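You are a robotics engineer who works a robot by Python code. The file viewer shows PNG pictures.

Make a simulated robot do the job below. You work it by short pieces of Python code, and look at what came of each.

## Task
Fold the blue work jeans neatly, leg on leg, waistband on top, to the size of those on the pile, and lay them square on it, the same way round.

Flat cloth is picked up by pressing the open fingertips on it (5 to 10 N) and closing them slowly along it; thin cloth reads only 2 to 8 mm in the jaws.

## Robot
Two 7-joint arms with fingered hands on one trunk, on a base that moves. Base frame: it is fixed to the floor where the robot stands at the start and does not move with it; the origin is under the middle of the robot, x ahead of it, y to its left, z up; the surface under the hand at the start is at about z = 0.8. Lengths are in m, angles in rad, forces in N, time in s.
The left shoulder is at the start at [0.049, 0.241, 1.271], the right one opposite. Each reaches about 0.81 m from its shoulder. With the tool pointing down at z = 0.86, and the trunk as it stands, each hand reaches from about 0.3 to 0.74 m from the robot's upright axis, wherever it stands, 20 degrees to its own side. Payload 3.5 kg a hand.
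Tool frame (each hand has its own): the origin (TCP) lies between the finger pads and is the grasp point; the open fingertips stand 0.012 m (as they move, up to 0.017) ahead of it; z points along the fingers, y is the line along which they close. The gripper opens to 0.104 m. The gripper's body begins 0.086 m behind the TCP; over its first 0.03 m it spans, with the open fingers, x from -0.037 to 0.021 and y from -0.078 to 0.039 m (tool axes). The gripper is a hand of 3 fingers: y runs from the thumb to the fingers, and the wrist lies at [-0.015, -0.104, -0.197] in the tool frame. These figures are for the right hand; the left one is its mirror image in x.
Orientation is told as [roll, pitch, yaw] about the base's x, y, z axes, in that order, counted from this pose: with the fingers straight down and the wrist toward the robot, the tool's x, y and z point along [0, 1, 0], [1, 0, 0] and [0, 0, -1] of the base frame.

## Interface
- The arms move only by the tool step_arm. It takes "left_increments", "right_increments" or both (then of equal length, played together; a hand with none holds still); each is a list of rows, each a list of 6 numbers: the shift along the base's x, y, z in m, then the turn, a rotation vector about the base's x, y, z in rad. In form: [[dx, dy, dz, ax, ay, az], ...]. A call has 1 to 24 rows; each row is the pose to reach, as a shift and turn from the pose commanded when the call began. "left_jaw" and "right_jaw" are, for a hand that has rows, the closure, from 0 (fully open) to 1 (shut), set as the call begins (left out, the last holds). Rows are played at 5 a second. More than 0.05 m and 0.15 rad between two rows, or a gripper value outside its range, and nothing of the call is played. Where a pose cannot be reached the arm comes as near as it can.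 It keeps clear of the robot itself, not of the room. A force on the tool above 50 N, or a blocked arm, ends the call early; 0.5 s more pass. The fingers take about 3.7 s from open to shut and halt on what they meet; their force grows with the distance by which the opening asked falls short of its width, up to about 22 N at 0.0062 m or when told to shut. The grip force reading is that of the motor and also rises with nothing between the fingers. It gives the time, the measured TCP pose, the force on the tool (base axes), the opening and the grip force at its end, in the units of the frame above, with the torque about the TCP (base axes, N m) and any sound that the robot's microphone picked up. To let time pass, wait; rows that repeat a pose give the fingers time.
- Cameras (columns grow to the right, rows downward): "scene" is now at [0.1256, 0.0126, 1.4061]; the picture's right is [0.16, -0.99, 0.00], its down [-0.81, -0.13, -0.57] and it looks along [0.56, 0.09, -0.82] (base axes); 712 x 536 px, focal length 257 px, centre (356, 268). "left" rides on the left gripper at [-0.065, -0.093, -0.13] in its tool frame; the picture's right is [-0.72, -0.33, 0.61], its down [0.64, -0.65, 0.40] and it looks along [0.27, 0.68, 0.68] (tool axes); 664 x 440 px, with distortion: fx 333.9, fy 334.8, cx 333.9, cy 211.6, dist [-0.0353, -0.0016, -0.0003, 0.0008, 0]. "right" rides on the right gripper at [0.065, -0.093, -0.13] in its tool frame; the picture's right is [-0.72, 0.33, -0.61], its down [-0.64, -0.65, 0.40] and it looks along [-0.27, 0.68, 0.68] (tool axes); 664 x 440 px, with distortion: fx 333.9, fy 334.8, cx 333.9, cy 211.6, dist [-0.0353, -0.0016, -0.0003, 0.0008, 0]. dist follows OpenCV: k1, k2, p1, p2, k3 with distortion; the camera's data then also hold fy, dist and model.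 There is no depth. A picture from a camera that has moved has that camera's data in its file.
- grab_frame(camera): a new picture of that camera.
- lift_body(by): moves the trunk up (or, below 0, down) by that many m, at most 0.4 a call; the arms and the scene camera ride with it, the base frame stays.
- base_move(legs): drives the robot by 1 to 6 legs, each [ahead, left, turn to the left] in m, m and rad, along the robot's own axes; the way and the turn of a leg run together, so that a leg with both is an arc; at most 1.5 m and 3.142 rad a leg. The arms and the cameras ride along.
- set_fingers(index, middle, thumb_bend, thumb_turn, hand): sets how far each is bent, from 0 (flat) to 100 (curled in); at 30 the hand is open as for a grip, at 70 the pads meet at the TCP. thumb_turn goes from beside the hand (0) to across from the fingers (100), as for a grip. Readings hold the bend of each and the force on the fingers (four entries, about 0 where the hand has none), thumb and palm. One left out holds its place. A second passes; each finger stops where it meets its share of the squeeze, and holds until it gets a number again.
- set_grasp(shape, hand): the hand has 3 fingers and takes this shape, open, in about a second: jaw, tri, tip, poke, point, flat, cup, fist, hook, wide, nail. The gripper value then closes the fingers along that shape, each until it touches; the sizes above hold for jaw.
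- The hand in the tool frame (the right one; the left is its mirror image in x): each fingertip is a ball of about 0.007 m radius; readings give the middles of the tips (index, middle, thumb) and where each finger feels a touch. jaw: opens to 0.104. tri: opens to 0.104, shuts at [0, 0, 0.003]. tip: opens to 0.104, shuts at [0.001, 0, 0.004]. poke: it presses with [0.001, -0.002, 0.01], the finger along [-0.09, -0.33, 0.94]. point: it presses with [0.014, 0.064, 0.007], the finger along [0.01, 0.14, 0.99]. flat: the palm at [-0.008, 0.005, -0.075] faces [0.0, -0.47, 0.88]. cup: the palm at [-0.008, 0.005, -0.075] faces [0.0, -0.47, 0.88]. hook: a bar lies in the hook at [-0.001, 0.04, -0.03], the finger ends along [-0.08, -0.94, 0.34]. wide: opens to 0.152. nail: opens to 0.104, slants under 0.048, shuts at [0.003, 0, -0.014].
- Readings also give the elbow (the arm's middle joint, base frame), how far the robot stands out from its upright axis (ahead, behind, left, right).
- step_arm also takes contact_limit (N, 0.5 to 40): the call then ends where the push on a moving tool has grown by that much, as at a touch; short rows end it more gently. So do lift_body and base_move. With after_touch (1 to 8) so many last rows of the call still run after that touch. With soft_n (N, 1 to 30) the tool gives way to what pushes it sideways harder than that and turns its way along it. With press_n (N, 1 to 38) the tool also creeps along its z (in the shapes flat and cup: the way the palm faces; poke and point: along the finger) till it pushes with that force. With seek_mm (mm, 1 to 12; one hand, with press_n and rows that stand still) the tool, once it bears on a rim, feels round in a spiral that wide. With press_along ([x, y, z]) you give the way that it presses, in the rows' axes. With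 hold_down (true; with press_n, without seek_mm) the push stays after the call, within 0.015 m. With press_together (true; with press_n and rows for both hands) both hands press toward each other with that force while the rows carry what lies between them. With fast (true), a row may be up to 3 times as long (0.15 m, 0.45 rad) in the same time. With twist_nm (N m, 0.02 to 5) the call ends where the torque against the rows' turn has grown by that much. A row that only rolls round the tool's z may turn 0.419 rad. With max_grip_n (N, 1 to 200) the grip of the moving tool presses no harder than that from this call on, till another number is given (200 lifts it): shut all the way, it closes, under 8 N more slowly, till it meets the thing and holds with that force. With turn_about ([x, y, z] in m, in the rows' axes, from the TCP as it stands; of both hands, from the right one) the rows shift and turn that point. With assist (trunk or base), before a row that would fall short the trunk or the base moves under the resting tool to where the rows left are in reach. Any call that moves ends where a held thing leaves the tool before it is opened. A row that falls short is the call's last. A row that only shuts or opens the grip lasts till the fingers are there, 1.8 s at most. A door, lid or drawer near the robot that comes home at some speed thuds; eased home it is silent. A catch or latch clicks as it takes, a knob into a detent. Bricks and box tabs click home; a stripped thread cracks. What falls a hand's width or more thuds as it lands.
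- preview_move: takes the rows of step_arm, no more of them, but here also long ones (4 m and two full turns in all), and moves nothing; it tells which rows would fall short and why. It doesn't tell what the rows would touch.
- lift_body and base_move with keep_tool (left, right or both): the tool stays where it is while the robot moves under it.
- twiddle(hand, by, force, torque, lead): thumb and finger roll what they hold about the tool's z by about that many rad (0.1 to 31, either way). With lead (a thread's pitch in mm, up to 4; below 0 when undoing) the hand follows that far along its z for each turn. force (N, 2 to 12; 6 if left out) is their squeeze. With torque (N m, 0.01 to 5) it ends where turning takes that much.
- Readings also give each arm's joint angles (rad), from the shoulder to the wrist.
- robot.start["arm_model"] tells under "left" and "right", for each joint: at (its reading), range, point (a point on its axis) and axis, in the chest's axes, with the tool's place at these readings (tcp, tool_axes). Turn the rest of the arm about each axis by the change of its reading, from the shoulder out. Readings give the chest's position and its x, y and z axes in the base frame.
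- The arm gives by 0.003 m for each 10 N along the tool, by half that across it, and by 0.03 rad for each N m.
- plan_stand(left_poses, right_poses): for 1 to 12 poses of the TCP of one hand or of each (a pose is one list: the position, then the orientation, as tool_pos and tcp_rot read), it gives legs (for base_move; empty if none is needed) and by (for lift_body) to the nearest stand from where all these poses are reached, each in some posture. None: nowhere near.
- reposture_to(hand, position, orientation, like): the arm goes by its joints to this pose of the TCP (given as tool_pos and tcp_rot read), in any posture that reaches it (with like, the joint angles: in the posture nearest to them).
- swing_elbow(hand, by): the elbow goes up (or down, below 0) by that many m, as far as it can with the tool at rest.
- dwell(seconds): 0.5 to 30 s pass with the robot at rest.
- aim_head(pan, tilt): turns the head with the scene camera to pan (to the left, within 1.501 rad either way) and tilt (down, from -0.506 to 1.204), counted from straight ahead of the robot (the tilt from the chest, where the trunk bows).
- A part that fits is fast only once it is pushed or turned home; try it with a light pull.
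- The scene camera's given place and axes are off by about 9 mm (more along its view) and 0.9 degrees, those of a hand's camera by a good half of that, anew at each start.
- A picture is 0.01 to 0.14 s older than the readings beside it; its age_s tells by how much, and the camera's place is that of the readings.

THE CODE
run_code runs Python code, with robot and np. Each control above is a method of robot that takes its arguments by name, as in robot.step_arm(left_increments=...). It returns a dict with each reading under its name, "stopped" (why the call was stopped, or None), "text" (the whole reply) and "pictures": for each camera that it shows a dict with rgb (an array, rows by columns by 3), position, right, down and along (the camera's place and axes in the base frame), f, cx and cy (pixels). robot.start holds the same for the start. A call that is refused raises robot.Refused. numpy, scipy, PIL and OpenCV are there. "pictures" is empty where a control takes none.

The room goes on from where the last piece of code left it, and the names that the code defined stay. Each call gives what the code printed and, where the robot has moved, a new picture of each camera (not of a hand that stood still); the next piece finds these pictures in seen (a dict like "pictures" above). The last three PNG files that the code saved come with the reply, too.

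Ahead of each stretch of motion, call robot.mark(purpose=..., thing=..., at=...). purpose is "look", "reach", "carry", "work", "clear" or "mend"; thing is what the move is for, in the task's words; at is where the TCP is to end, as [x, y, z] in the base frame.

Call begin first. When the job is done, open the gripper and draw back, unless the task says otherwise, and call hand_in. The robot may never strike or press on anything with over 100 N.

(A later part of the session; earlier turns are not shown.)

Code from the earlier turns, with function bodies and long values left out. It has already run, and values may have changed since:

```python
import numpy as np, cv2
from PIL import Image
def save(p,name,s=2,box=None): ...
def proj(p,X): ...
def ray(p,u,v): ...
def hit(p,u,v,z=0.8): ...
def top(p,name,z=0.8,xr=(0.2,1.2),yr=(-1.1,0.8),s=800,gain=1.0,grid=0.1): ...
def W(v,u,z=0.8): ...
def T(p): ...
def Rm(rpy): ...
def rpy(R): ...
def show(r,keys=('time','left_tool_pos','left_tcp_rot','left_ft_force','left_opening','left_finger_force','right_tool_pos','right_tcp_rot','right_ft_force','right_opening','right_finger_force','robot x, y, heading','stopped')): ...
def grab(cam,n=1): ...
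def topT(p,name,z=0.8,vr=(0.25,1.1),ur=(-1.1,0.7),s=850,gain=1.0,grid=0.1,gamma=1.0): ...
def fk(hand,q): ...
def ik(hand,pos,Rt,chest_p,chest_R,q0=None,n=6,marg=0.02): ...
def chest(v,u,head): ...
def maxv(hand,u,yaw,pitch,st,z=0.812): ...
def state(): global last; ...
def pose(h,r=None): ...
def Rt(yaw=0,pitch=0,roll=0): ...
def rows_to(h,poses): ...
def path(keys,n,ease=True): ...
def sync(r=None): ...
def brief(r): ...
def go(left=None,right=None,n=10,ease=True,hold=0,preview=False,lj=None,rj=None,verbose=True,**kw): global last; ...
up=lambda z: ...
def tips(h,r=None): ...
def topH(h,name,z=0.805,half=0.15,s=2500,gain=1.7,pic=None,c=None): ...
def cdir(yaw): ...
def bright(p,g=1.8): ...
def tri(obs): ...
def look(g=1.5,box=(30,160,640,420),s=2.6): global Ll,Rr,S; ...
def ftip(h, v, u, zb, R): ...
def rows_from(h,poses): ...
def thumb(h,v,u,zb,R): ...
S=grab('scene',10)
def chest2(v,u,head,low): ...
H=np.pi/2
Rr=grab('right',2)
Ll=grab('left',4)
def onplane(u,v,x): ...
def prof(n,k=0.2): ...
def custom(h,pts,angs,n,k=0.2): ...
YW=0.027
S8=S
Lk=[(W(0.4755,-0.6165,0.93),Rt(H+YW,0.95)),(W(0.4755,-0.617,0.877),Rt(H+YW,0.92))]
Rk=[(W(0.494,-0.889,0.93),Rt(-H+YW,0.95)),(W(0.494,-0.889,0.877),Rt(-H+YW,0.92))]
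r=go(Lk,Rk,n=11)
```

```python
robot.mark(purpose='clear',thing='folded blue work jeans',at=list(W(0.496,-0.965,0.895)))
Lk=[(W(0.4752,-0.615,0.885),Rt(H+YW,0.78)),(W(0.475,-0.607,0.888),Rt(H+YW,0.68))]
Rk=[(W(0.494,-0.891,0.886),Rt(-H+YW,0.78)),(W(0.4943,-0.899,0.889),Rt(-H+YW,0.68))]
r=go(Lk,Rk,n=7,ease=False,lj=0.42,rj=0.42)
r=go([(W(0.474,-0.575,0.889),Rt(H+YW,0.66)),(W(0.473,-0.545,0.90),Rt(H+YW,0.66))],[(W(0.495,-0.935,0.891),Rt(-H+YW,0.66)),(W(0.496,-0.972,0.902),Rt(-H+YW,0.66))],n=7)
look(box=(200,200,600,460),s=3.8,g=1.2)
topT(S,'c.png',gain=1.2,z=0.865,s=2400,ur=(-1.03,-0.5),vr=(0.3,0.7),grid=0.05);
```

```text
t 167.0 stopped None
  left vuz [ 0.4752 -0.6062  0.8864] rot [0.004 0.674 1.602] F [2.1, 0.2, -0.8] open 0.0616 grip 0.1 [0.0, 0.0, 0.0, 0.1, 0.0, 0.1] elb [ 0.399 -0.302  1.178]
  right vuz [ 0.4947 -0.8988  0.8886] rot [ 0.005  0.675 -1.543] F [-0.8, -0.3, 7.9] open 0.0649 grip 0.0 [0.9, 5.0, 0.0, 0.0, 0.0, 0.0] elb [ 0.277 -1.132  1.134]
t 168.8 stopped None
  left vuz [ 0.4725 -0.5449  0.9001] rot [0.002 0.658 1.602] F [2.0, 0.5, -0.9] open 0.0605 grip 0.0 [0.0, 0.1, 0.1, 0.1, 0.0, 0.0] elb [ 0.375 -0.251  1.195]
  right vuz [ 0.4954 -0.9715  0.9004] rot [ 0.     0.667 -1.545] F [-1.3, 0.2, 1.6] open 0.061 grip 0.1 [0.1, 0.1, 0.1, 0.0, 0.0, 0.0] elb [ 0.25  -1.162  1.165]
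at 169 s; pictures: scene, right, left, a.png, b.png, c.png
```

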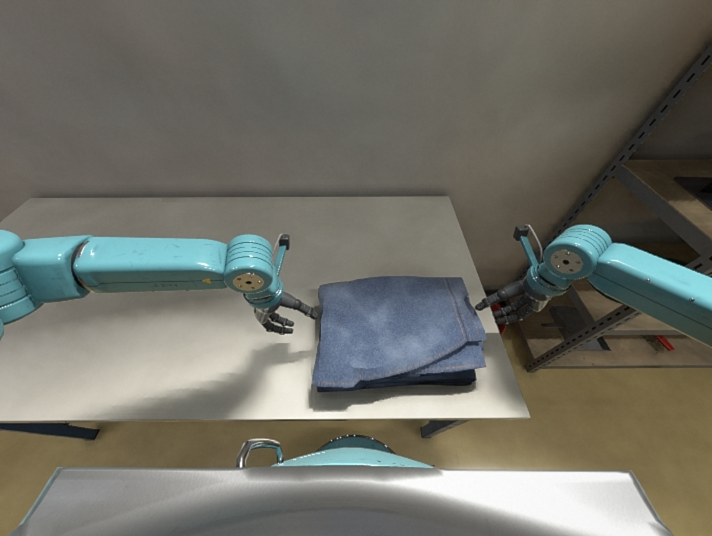

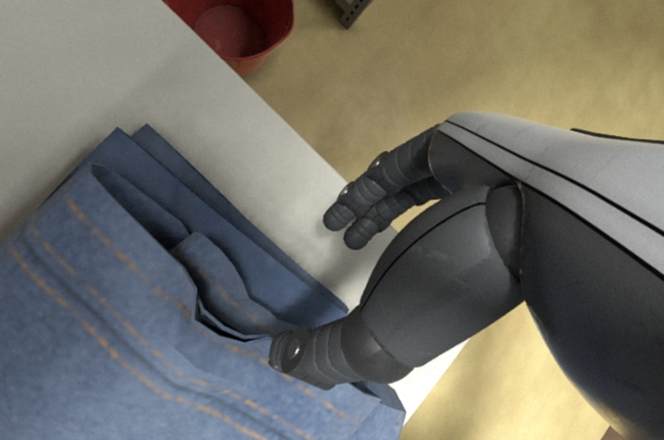

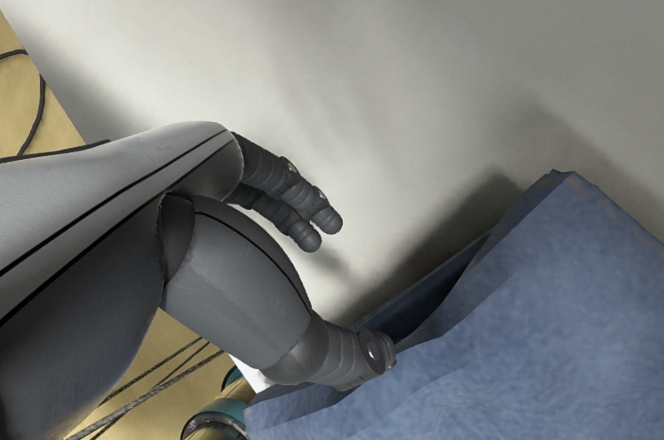

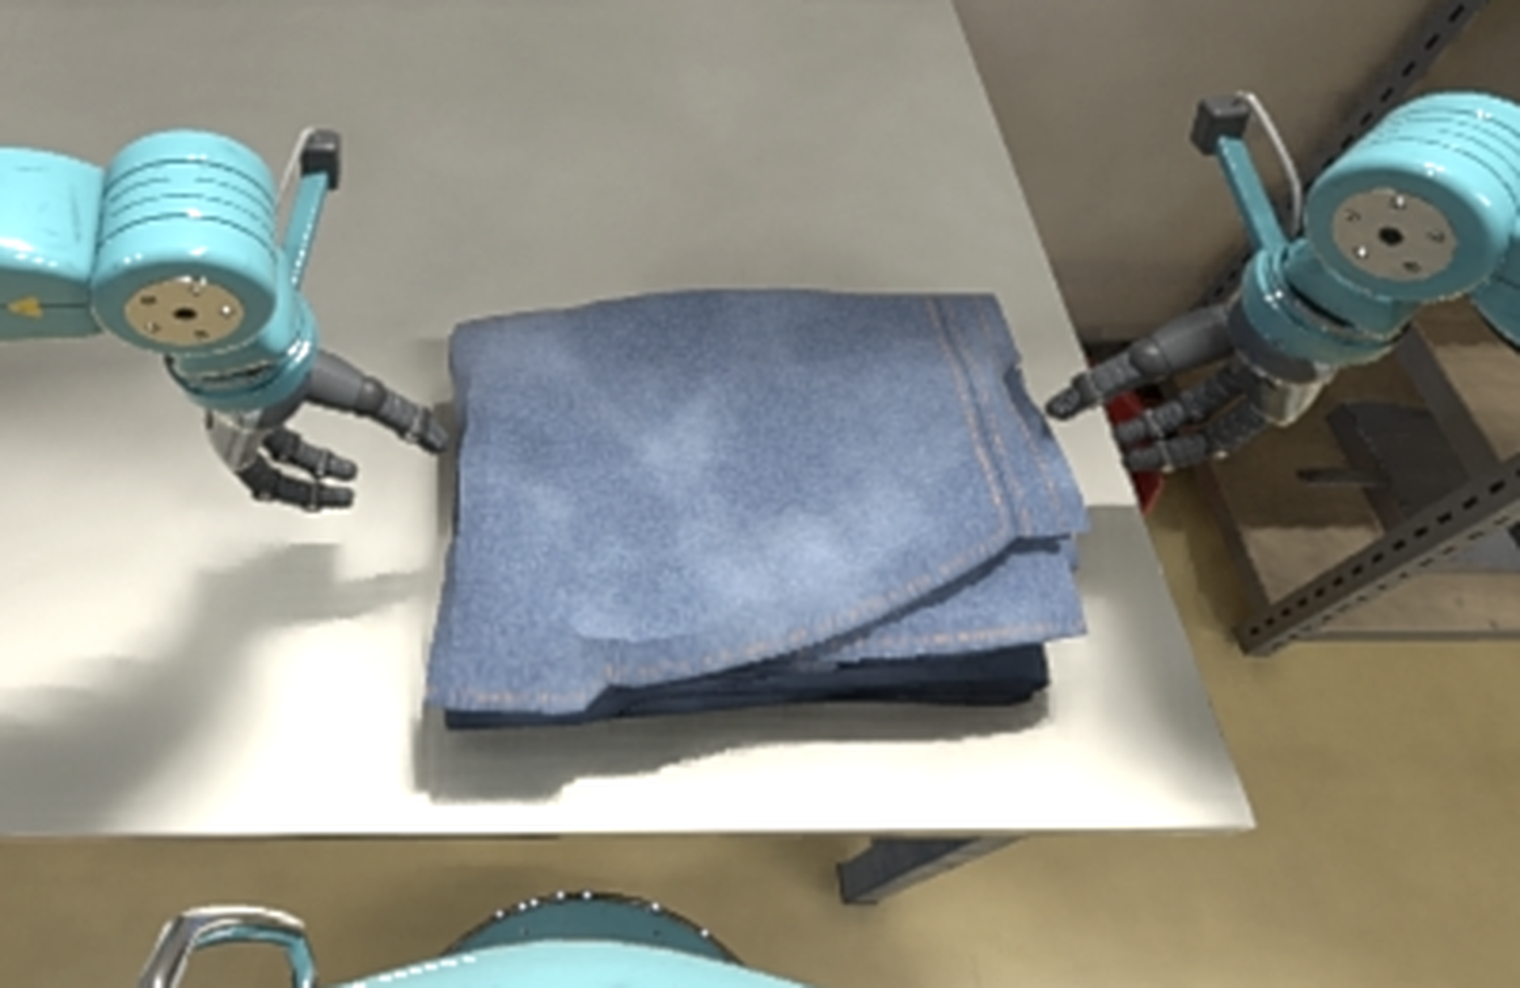

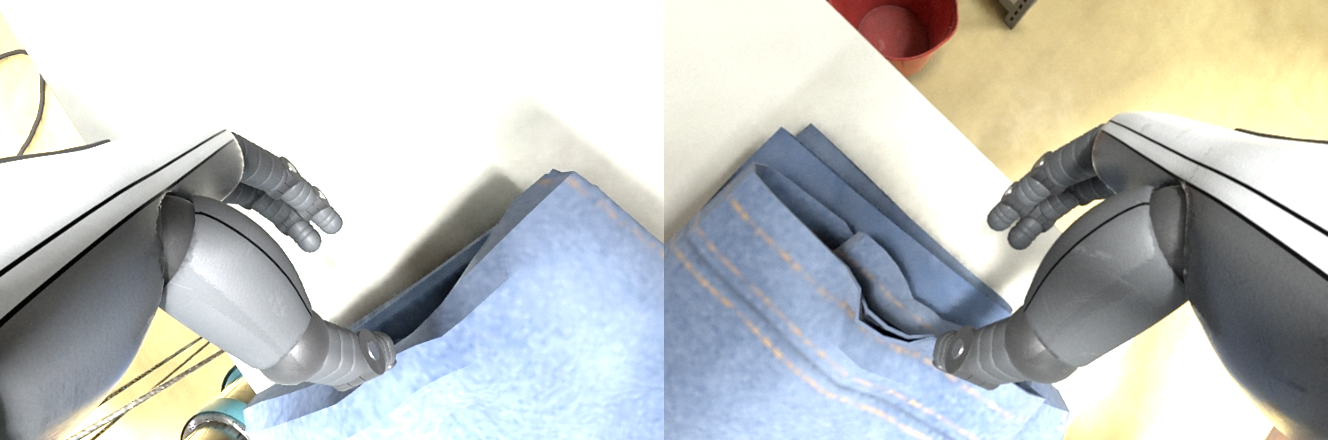

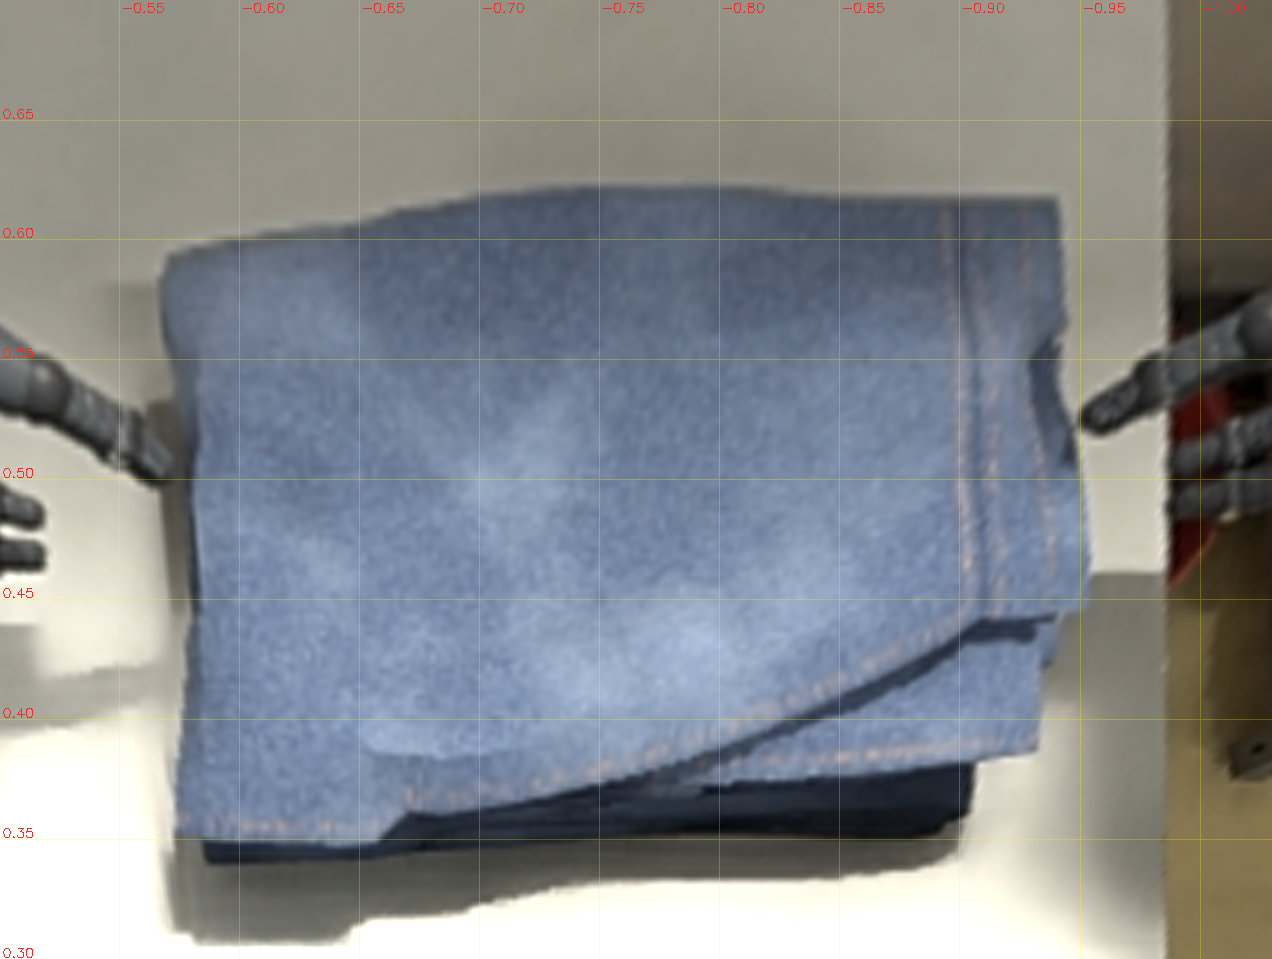

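```python
S9=grab('scene',12); L9=grab('left',6); R9=grab('right',6)
print('far waist corner',tri([(S9,462,277.7),(R9,92,163)]))
print('far left corner',tri([(S9,320,285.3),(L9,572,171)]))
print('near waist corner',tri([(S9,486,339),(R9,405,413)]))
print('pile far waist corner',tri([(S8,619.5,293.5),(R9,118,127)]))
from scipy.ndimage import gaussian_filter as gf
def feat(p,z):
    im=topT(p,None,z=z,vr=(0.33,0.65),ur=(-0.98,-0.55),s=700,grid=0).astype(float)
    g=np.log(im.mean(2)+5); m=((im[...,2]-im[...,0])>18).astype(float)
    f=gf(g*m,1.5)/(gf(m,1.5)+1e-6)-gf(g*m,10)/(gf(m,10)+1e-6); return f*m,m
zs=np.arange(0.84,0.925,0.0025)
import matplotlib; matplotlib.use('Agg'); import matplotlib.pyplot as plt
fig,ax=plt.subplots(1,2,figsize=(14,5))
for a,Hc in zip(ax,(L9,R9)):
    C=[]
    for z in zs:
        f1,m1=feat(S9,z); f2,m2=feat(Hc,z); m=m1*m2
        C.append(np.where(gf(m,12)>0.6,gf(f1*f2*m,14)/np.sqrt(gf(f1*f1*m,14)*gf(f2*f2*m,14)+1e-12),-1))
    C=np.array(C); Z=np.where(C.max(0)>0.6,zs[C.argmax(0)],np.nan)
    im=a.imshow(Z,extent=(-0.55,-0.98,0.33,0.65),vmin=0.85,vmax=0.91,cmap='turbo'); plt.colorbar(im,ax=a)
plt.savefig('c.png',dpi=90); plt.close()
save(bright(S9,1.15),'a.png',7,(300,262,505,412))
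Image.fromarray(np.hstack([bright(L9,1.3)['rgb'],bright(R9,1.3)['rgb']])).save('b.png')
```

```text
far waist corner (array([ 0.6141, -0.9383,  0.8705]), array([0.0033, 0.0033]))
far left corner (array([ 0.5923, -0.573 ,  0.8674]), array([0.0021, 0.0021]))
near waist corner (array([ 0.423 , -0.936 ,  0.9121]), array([0.0095, 0.0095]))
pile far waist corner (array([ 0.6278, -0.9553,  0.8328]), array([0.0042, 0.0042]))
Traceback (most recent call last):
  File "code72", line 13, in <module>
    import matplotlib; matplotlib.use('Agg'); import matplotlib.pyplot as plt
    ^^^^^^^^^^^^^^^^^
ModuleNotFoundError: No module named 'matplotlib'
at 169 s; pictures: none, as the robot has not moved
```

```python
outs=[]
for Hc in (L9,R9):
    C=[]
    for z in zs:
        f1,m1=feat(S9,z); f2,m2=feat(Hc,z); m=m1*m2
        C.append(np.where(gf(m,12)>0.6,gf(f1*f2*m,14)/np.sqrt(gf(f1*f1*m,14)*gf(f2*f2*m,14)+1e-12),-1))
    C=np.array(C); Z=np.where(C.max(0)>0.6,zs[C.argmax(0)],np.nan)
    np.set_printoptions(linewidth=200)
    print('u   ',np.round(-0.55-np.arange(21,301,21)/700,2))
    for i in range(21,220,21): print('%.2f'%(0.65-i/700),np.round(Z[i,21::21]*1000))
save(bright(S9,1.15),'a.png',7,(300,262,505,412))
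Image.fromarray(np.hstack([bright(L9,1.3)['rgb'],bright(R9,1.3)['rgb']])).save('b.png')
```

```text
u    [-0.58 -0.61 -0.64 -0.67 -0.7  -0.73 -0.76 -0.79 -0.82 -0.85 -0.88 -0.91 -0.94 -0.97]
0.62 [nan nan nan nan nan nan nan nan nan nan nan nan nan nan]
0.59 [ nan 862.  nan  nan  nan  nan  nan  nan  nan  nan  nan  nan  nan  nan]
0.56 [ nan 892. 895.  nan  nan  nan  nan  nan  nan  nan  nan  nan  nan  nan]
0.53 [ nan  nan 897. 892.  nan  nan  nan  nan  nan  nan  nan  nan  nan  nan]
0.50 [nan nan nan nan nan nan nan nan nan nan nan nan nan nan]
0.47 [nan nan nan nan nan nan nan nan nan nan nan nan nan nan]
0.44 [nan nan nan nan nan nan nan nan nan nan nan nan nan nan]
0.41 [nan nan nan nan nan nan nan nan nan nan nan nan nan nan]
0.38 [nan nan nan nan nan nan nan nan nan nan nan nan nan nan]
0.35 [nan nan nan nan nan nan nan nan nan nan nan nan nan nan]
u    [-0.58 -0.61 -0.64 -0.67 -0.7  -0.73 -0.76 -0.79 -0.82 -0.85 -0.88 -0.91 -0.94 -0.97]
0.62 [nan nan nan nan nan nan nan nan nan nan nan nan nan nan]
0.59 [nan nan nan nan nan nan nan nan nan nan nan nan nan nan]
0.56 [ nan  nan  nan  nan  nan  nan  nan  nan  nan 892.  nan  nan  nan  nan]
0.53 [ nan  nan  nan  nan  nan  nan  nan  nan  nan 895.  nan  nan  nan  nan]
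0.50 [nan nan nan nan nan nan nan nan nan nan nan nan nan nan]
0.47 [nan nan nan nan nan nan nan nan nan nan nan nan nan nan]
0.44 [nan nan nan nan nan nan nan nan nan nan nan nan nan nan]
0.41 [nan nan nan nan nan nan nan nan nan nan nan nan nan nan]
0.38 [nan nan nan nan nan nan nan nan nan nan nan nan nan nan]
0.35 [nan nan nan nan nan nan nan nan nan nan nan nan nan nan]
at 169 s; pictures: a.png, b.png
```

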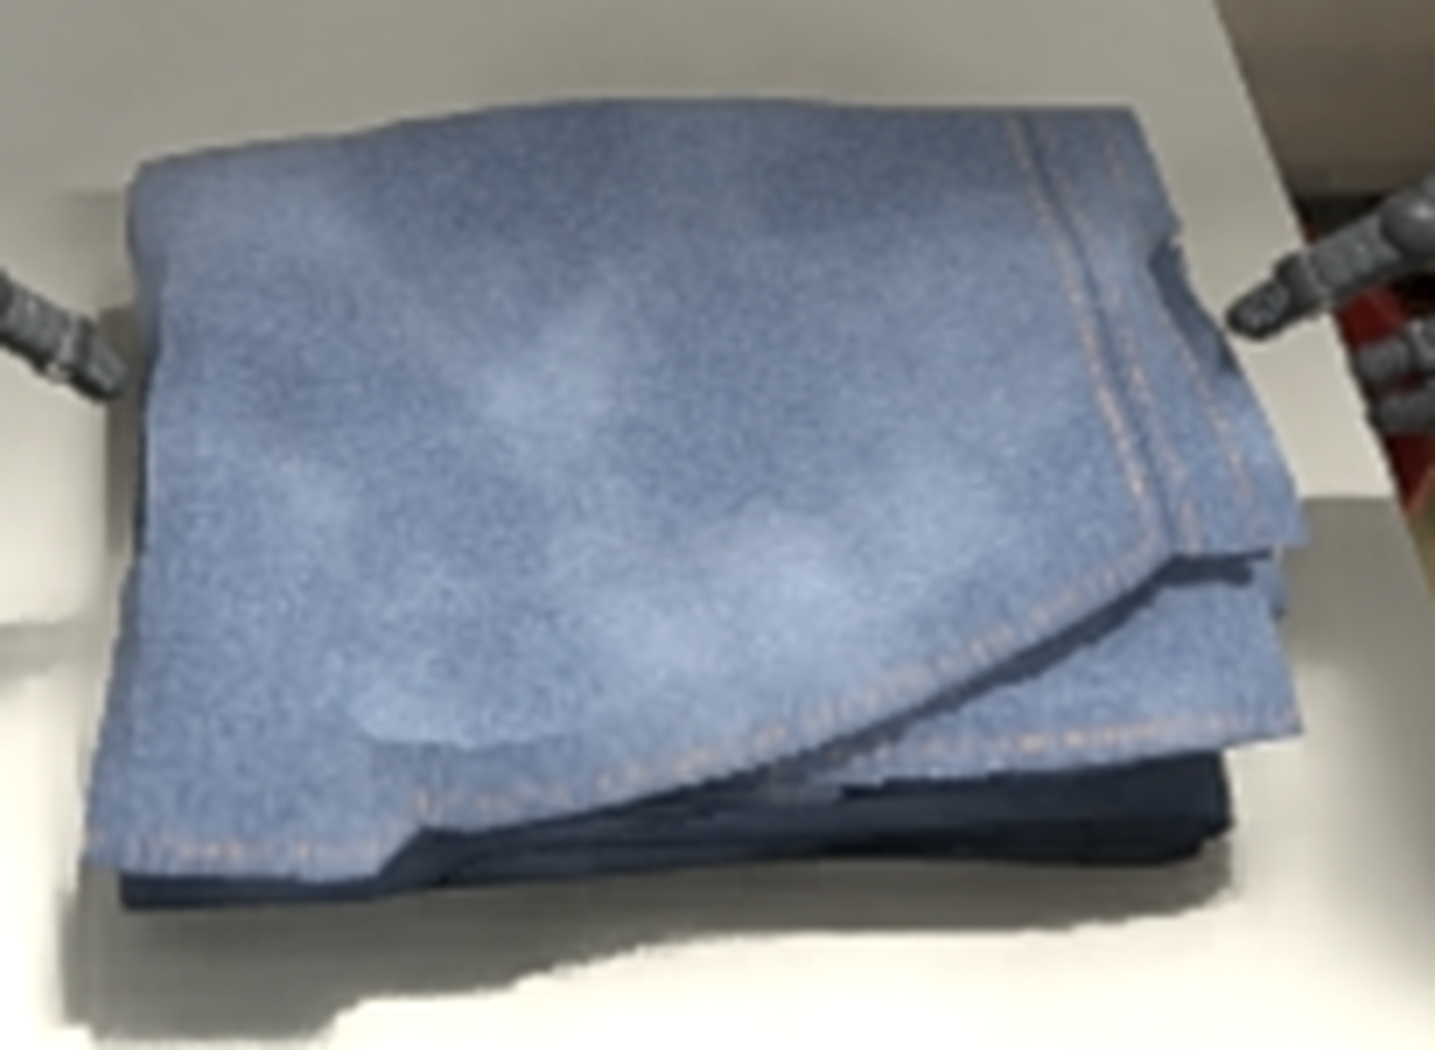

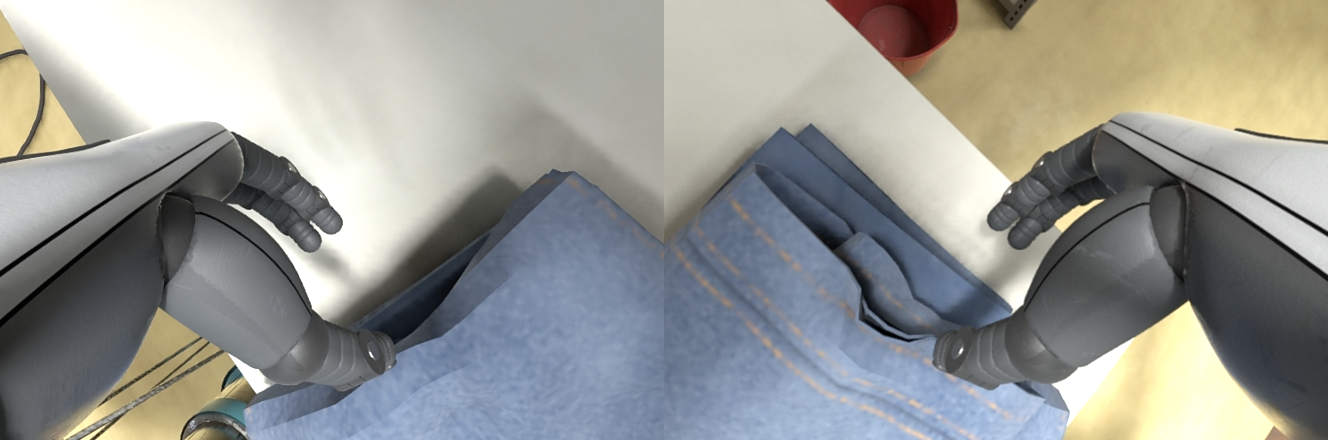

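```python
H=np.pi/2
print(T(pose('left')[0]),T(pose('right')[0]))
Lk=[(W(0.465,-0.51,0.94),Rt(H+YW,0.66)),(W(0.44,-0.47,1.03),Rt(H+YW,0.66))]
Rk=[(W(0.49,-1.005,0.94),Rt(-H+YW,0.66)),(W(0.45,-1.03,1.03),Rt(-H+YW,0.66))]
import inspect
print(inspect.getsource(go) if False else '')
r=go(Lk,Rk,n=10,preview=True)
print(r if isinstance(r,str) else (r.get('text') if isinstance(r,dict) else r))
```

```text
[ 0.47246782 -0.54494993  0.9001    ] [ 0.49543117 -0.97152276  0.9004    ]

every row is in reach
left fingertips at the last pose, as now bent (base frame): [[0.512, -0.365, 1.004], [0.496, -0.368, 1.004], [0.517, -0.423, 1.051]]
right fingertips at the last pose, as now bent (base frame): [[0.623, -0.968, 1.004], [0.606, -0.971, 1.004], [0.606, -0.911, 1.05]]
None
at 169 s; pictures: scene
```

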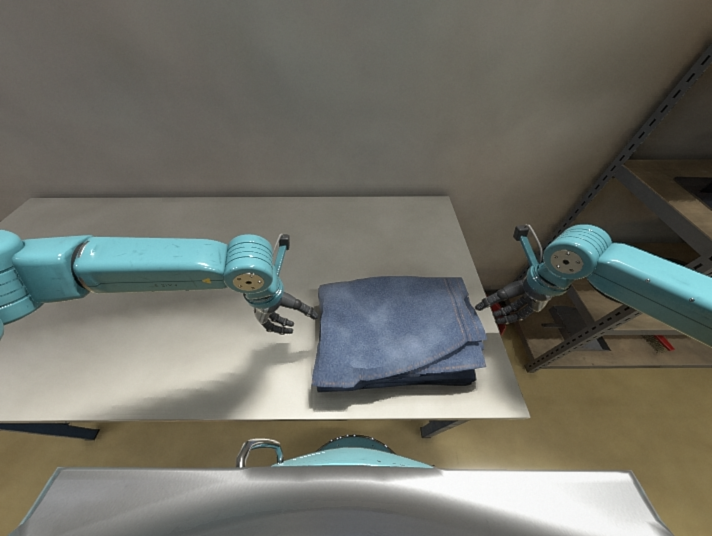

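```python
robot.mark(purpose='clear',thing='blue work jeans',at=[float(x) for x in W(0.44,-0.47,1.03)])
r=go(Lk,Rk,n=10,lj=0,rj=0)
print(T(pose('left')[0]),T(pose('right')[0]))
look(1.2,(200,200,600,460),3.8)
```

```text
t 171.3 stopped None
  left vuz [ 0.4408 -0.4699  1.0292] rot [0.002 0.658 1.602] F [2.1, 0.6, -0.6] open 0.103 grip 0.1 [0.0, 0.1, 0.0, 0.0, 0.1, 0.1] elb [ 0.314 -0.176  1.264]
  right vuz [ 0.4501 -1.0305  1.0298] rot [-0.002  0.656 -1.546] F [0.1, 0.2, 2.3] open 0.0964 grip 0.1 [0.0, 0.1, 0.1, 0.1, 0.1, 0.0] elb [ 0.189 -1.199  1.246]
[ 0.44080051 -0.46987235  1.0292    ] [ 0.4500919  -1.03051192  1.0298    ]
at 175 s; pictures: scene, right, left, a.png, b.png
```

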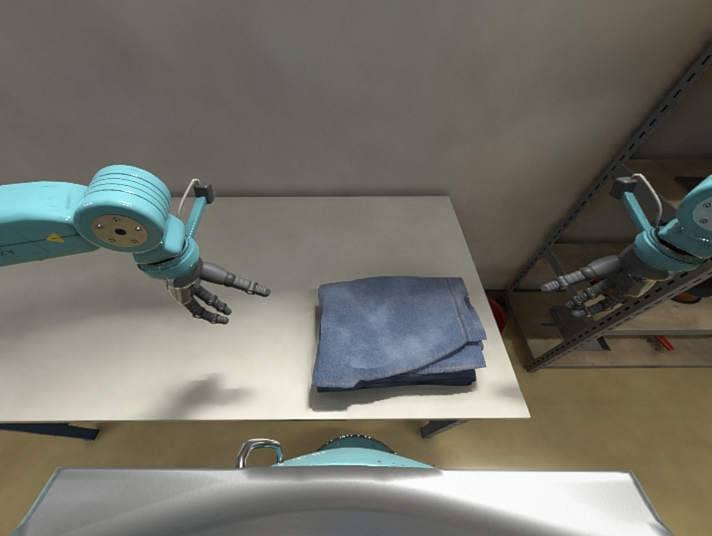

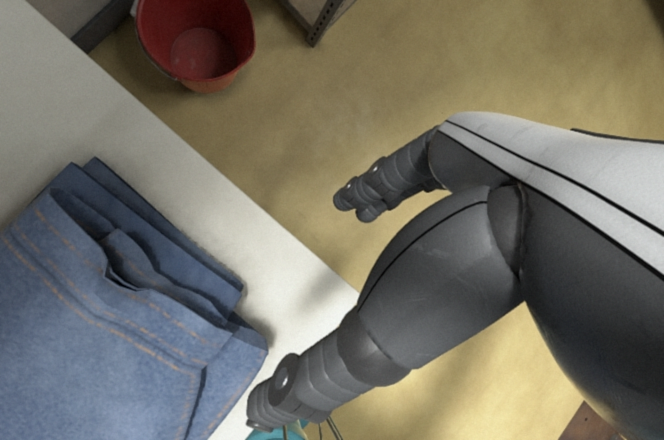

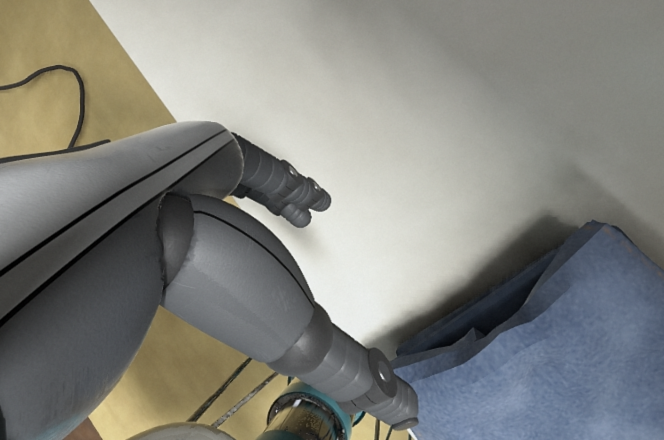

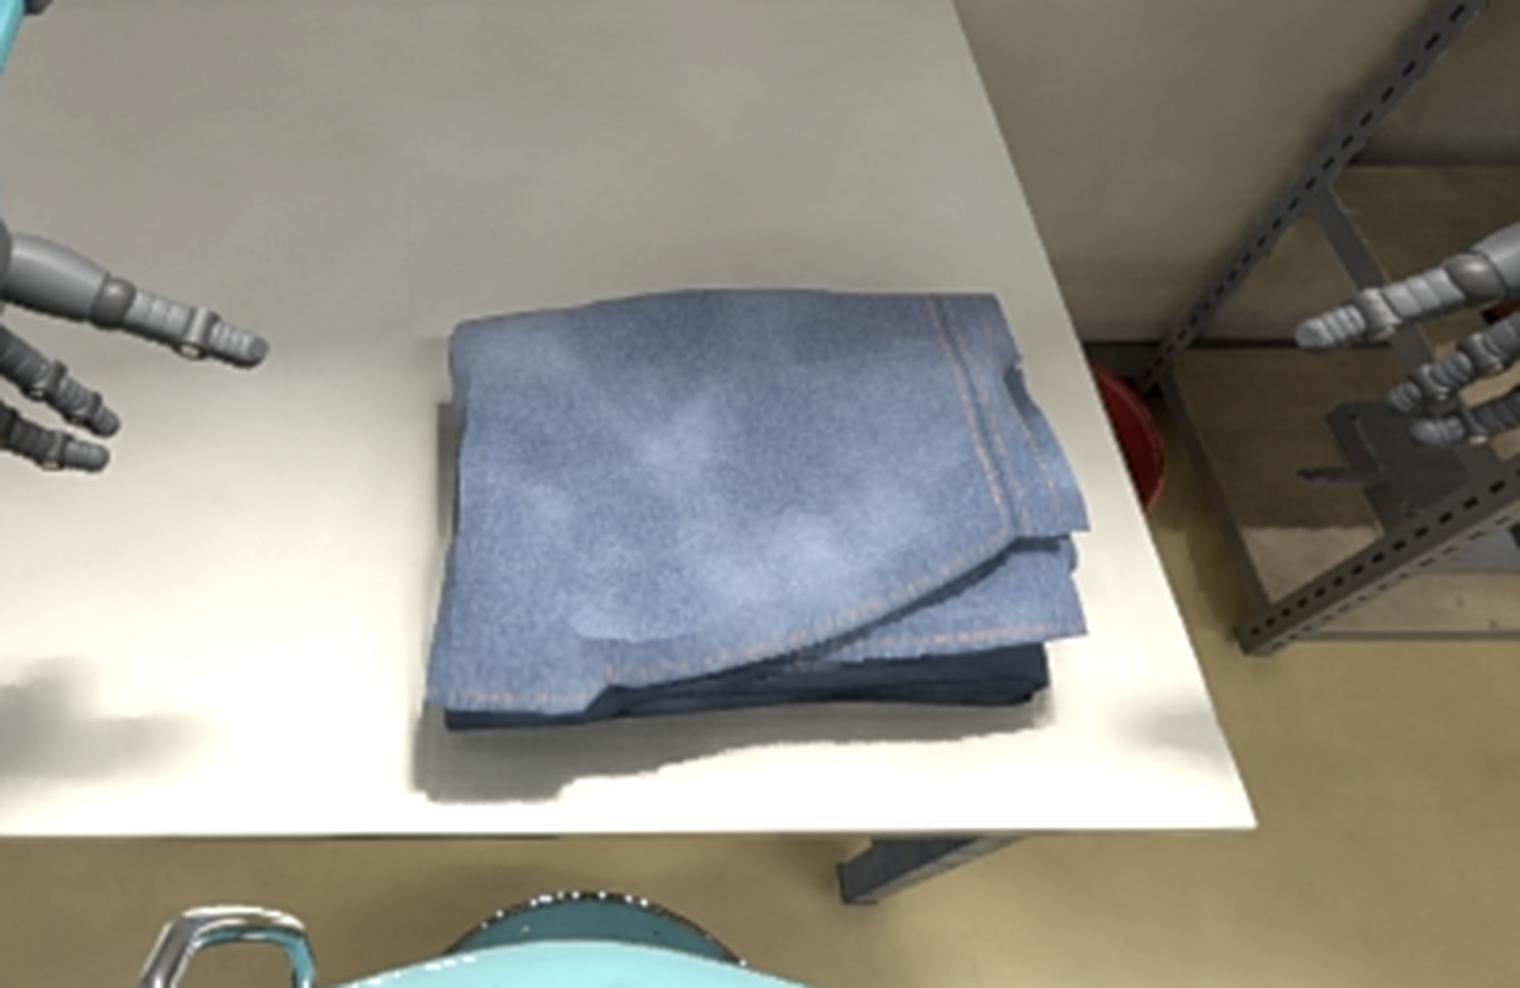

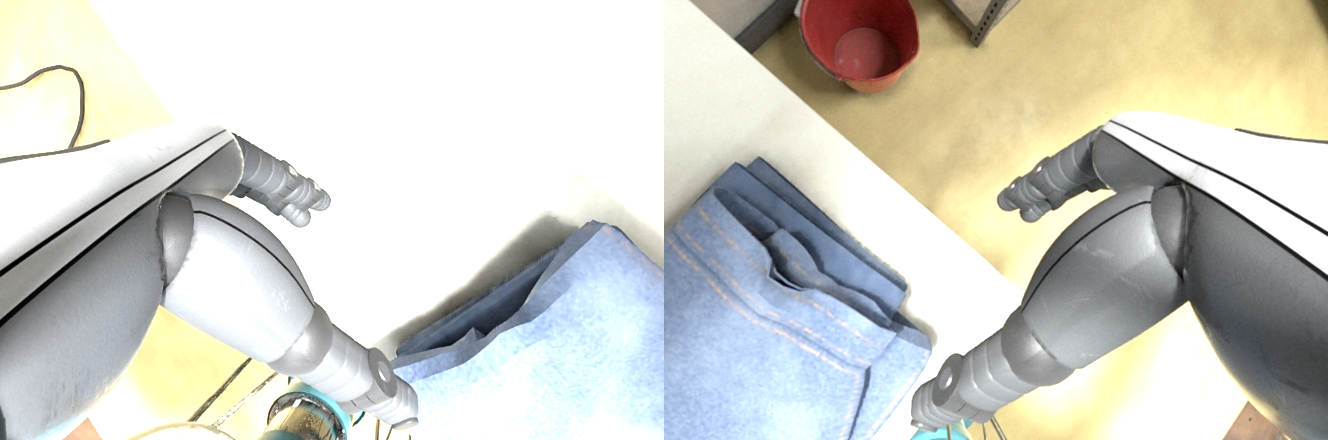

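```python
from PIL import Image
def crop(p,box,s,name,g=1.0):
    im=Image.fromarray(np.clip(p['rgb'].astype(float)*g,0,255).astype(np.uint8)).crop(box)
    im.resize((int(im.width*s),int(im.height*s)),Image.LANCZOS).save(name)
crop(Ll,(360,180,664,440),4,'a.png',1.3)
crop(Rr,(0,130,304,440),3.6,'b.png',1.3)
```

```text
at 175 s; pictures: a.png, b.png
```

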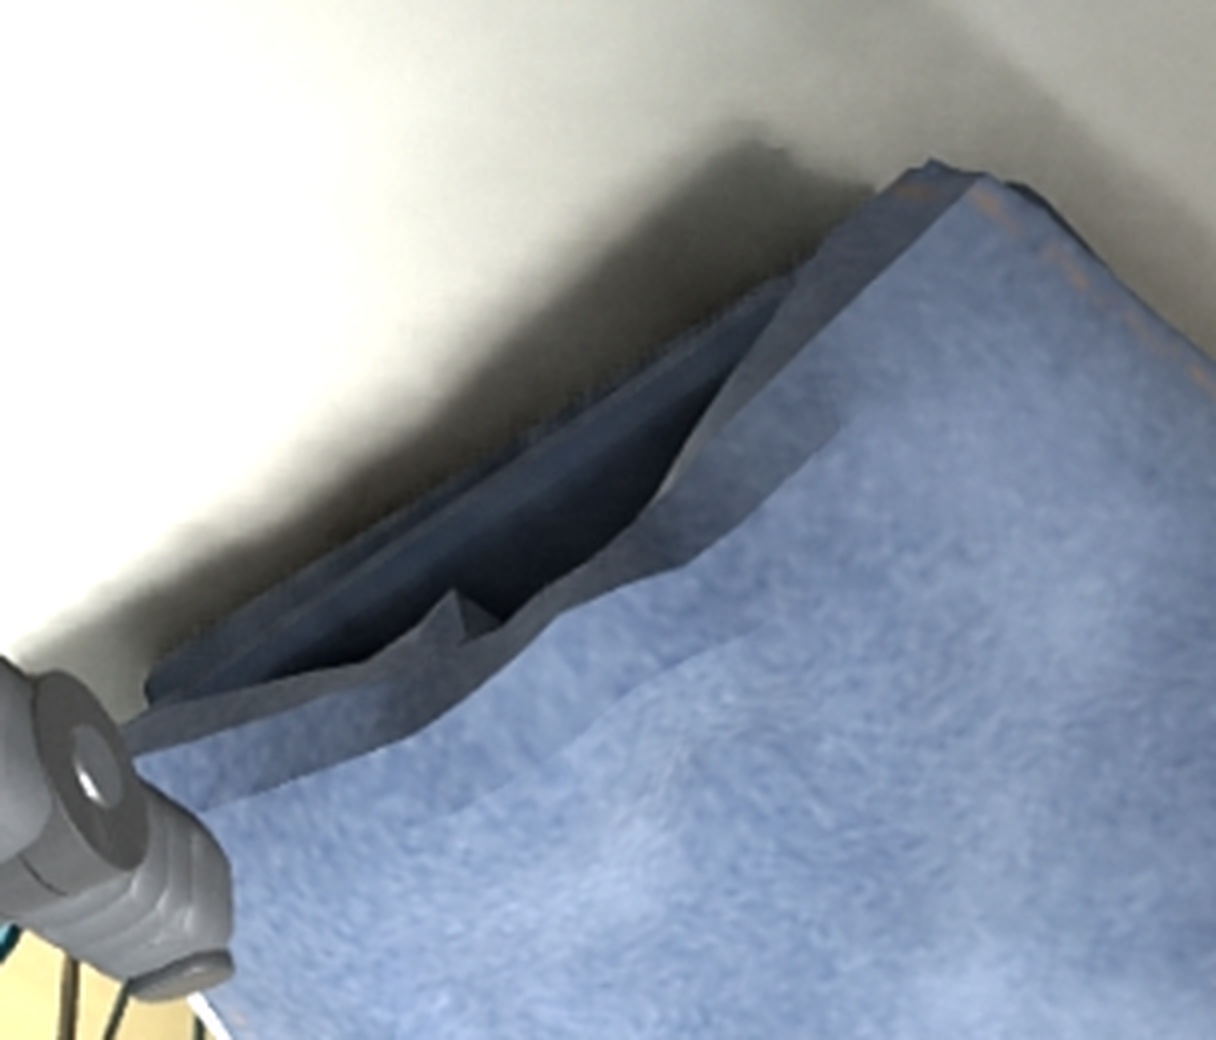

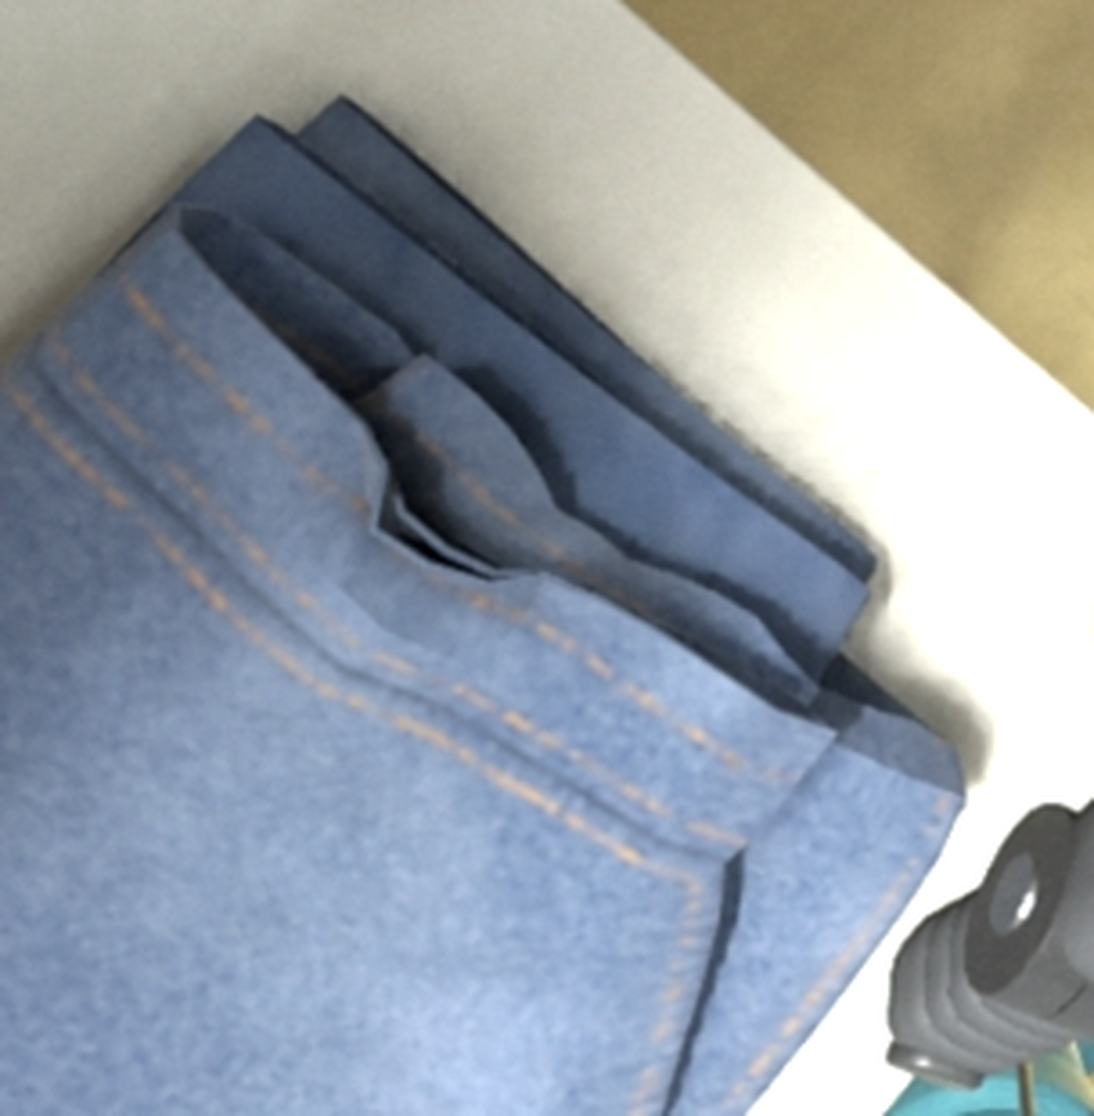

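```python
import cv2
def ray(p,uv):
    if 'dist' in p and p['dist'] is not None:
        K=np.array([[p.get('fx',p['f']),0,p['cx']],[0,p.get('fy',p['f']),p['cy']],[0,0,1]])
        x,y=cv2.undistortPoints(np.array([[uv]],float),K,np.array(p['dist'],float))[0,0]
    else:
        x,y=(uv[0]-p['cx'])/p['f'],(uv[1]-p['cy'])/p['f']
    d=x*np.array(p['right'])+y*np.array(p['down'])+np.array(p['along'])
    return np.array(p['position']),d/np.linalg.norm(d)
def atz(p,uv,z):
    o,d=ray(p,uv); return np.round(T(o+d*(z-o[2])/d[2]),3)
print('cams',T(np.array(Ll['position'])),T(np.array(Rr['position'])),T(np.array(S['position'])))
Lp=lambda x,y:(360+x/4,180+y/4); Rp=lambda x,y:(x/3.6,130+y/3.6); Sp=lambda x,y:(200+x/3.8,200+y/3.8)
for nm,xy in dict(farcorner=(930,160),farcorner_top=(985,178),mid=(660,495),mid2=(560,610),midtop=(690,565),spike=(455,592),near=(135,755),pileedge=(480,480),pilenear=(147,690)).items():
    print(nm,[atz(Ll,Lp(*xy),z) for z in (0.83,0.86,0.89,0.91)])
for nm,xy in dict(sfar=(455,330),smid=(462,450),smid2=(460,500),snear=(428,700)).items():
    print(nm,[atz(S,Sp(*xy),z) for z in (0.83,0.86,0.89,0.91)])
def tri2(a,b):
    (o1,d1),(o2,d2)=a,b
    A=np.array([d1,-d2]).T; t=np.linalg.lstsq(A,o2-o1,rcond=None)[0]
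    p1,p2=o1+t[0]*d1,o2+t[1]*d2
    return np.round(T((p1+p2)/2),3),round(float(np.linalg.norm(p1-p2)),4)
print('waist far',tri2(ray(Rr,Rp(180,225)),ray(S,Sp(995,295))))
print('waist near',tri2(ray(Rr,Rp(835,733)),ray(S,Sp(1088,528))))
print('band near',tri2(ray(Rr,Rp(745,848)),ray(S,Sp(1018,537))))
print('curl',tri2(ray(Rr,Rp(372,527)),ray(S,Sp(1007,375))))
print('leg fold corner',tri2(ray(Rr,Rp(965,795)),ray(S,Sp(1085,632))))
print('far left',tri2(ray(Ll,Lp(985,178)),ray(S,Sp(457,326))))
```

```text
cams [ 0.50655192 -0.46271123  1.1888    ] [ 0.51518161 -1.03408681  1.1889    ] [ 0.21722477 -0.66204868  1.4102    ]
farcorner [array([ 0.596, -0.579,  0.83 ]), array([ 0.588, -0.57 ,  0.86 ]), array([ 0.581, -0.56 ,  0.89 ]), array([ 0.576, -0.553,  0.91 ])]
farcorner_top [array([ 0.602, -0.59 ,  0.83 ]), array([ 0.594, -0.579,  0.86 ]), array([ 0.586, -0.568,  0.89 ]), array([ 0.581, -0.561,  0.91 ])]
mid [array([ 0.501, -0.611,  0.83 ]), array([ 0.501, -0.598,  0.86 ]), array([ 0.502, -0.586,  0.89 ]), array([ 0.502, -0.578,  0.91 ])]
mid2 [array([ 0.464, -0.622,  0.83 ]), array([ 0.467, -0.609,  0.86 ]), array([ 0.471, -0.595,  0.89 ]), array([ 0.473, -0.586,  0.91 ])]
midtop [array([ 0.496, -0.629,  0.83 ]), array([ 0.497, -0.615,  0.86 ]), array([ 0.497, -0.601,  0.89 ]), array([ 0.498, -0.592,  0.91 ])]
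spike [array([ 0.445, -0.604,  0.83 ]), array([ 0.451, -0.592,  0.86 ]), array([ 0.456, -0.581,  0.89 ]), array([ 0.459, -0.573,  0.91 ])]
near [array([ 0.346, -0.597,  0.83 ]), array([ 0.36 , -0.585,  0.86 ]), array([ 0.373, -0.574,  0.89 ]), array([ 0.382, -0.567,  0.91 ])]
pileedge [array([ 0.468, -0.584,  0.83 ]), array([ 0.472, -0.574,  0.86 ]), array([ 0.475, -0.564,  0.89 ]), array([ 0.477, -0.557,  0.91 ])]
pilenear [array([ 0.361, -0.583,  0.83 ]), array([ 0.373, -0.573,  0.86 ]), array([ 0.385, -0.563,  0.89 ]), array([ 0.393, -0.557,  0.91 ])]
sfar [array([ 0.611, -0.565,  0.83 ]), array([ 0.591, -0.57 ,  0.86 ]), array([ 0.57 , -0.575,  0.89 ]), array([ 0.557, -0.579,  0.91 ])]
smid [array([ 0.516, -0.578,  0.83 ]), array([ 0.501, -0.582,  0.86 ]), array([ 0.485, -0.586,  0.89 ]), array([ 0.475, -0.589,  0.91 ])]
smid2 [array([ 0.481, -0.579,  0.83 ]), array([ 0.468, -0.583,  0.86 ]), array([ 0.454, -0.588,  0.89 ]), array([ 0.445, -0.591,  0.91 ])]
snear [array([ 0.362, -0.571,  0.83 ]), array([ 0.355, -0.576,  0.86 ]), array([ 0.347, -0.58 ,  0.89 ]), array([ 0.342, -0.583,  0.91 ])]
waist far (array([ 0.611, -0.935,  0.877]), 0.0083)
waist near (array([ 0.432, -0.935,  0.898]), 0.002)
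band near (array([ 0.428, -0.898,  0.893]), 0.0032)
curl (array([ 0.536, -0.915,  0.897]), 0.0095)
leg fold corner (array([ 0.384, -0.931,  0.869]), 0.0043)
far left (array([ 0.59 , -0.574,  0.869]), 0.0046)
at 175 s; pictures: none, as the robot has not moved
```

Request:
hand_in()

```text
Handed in.
```

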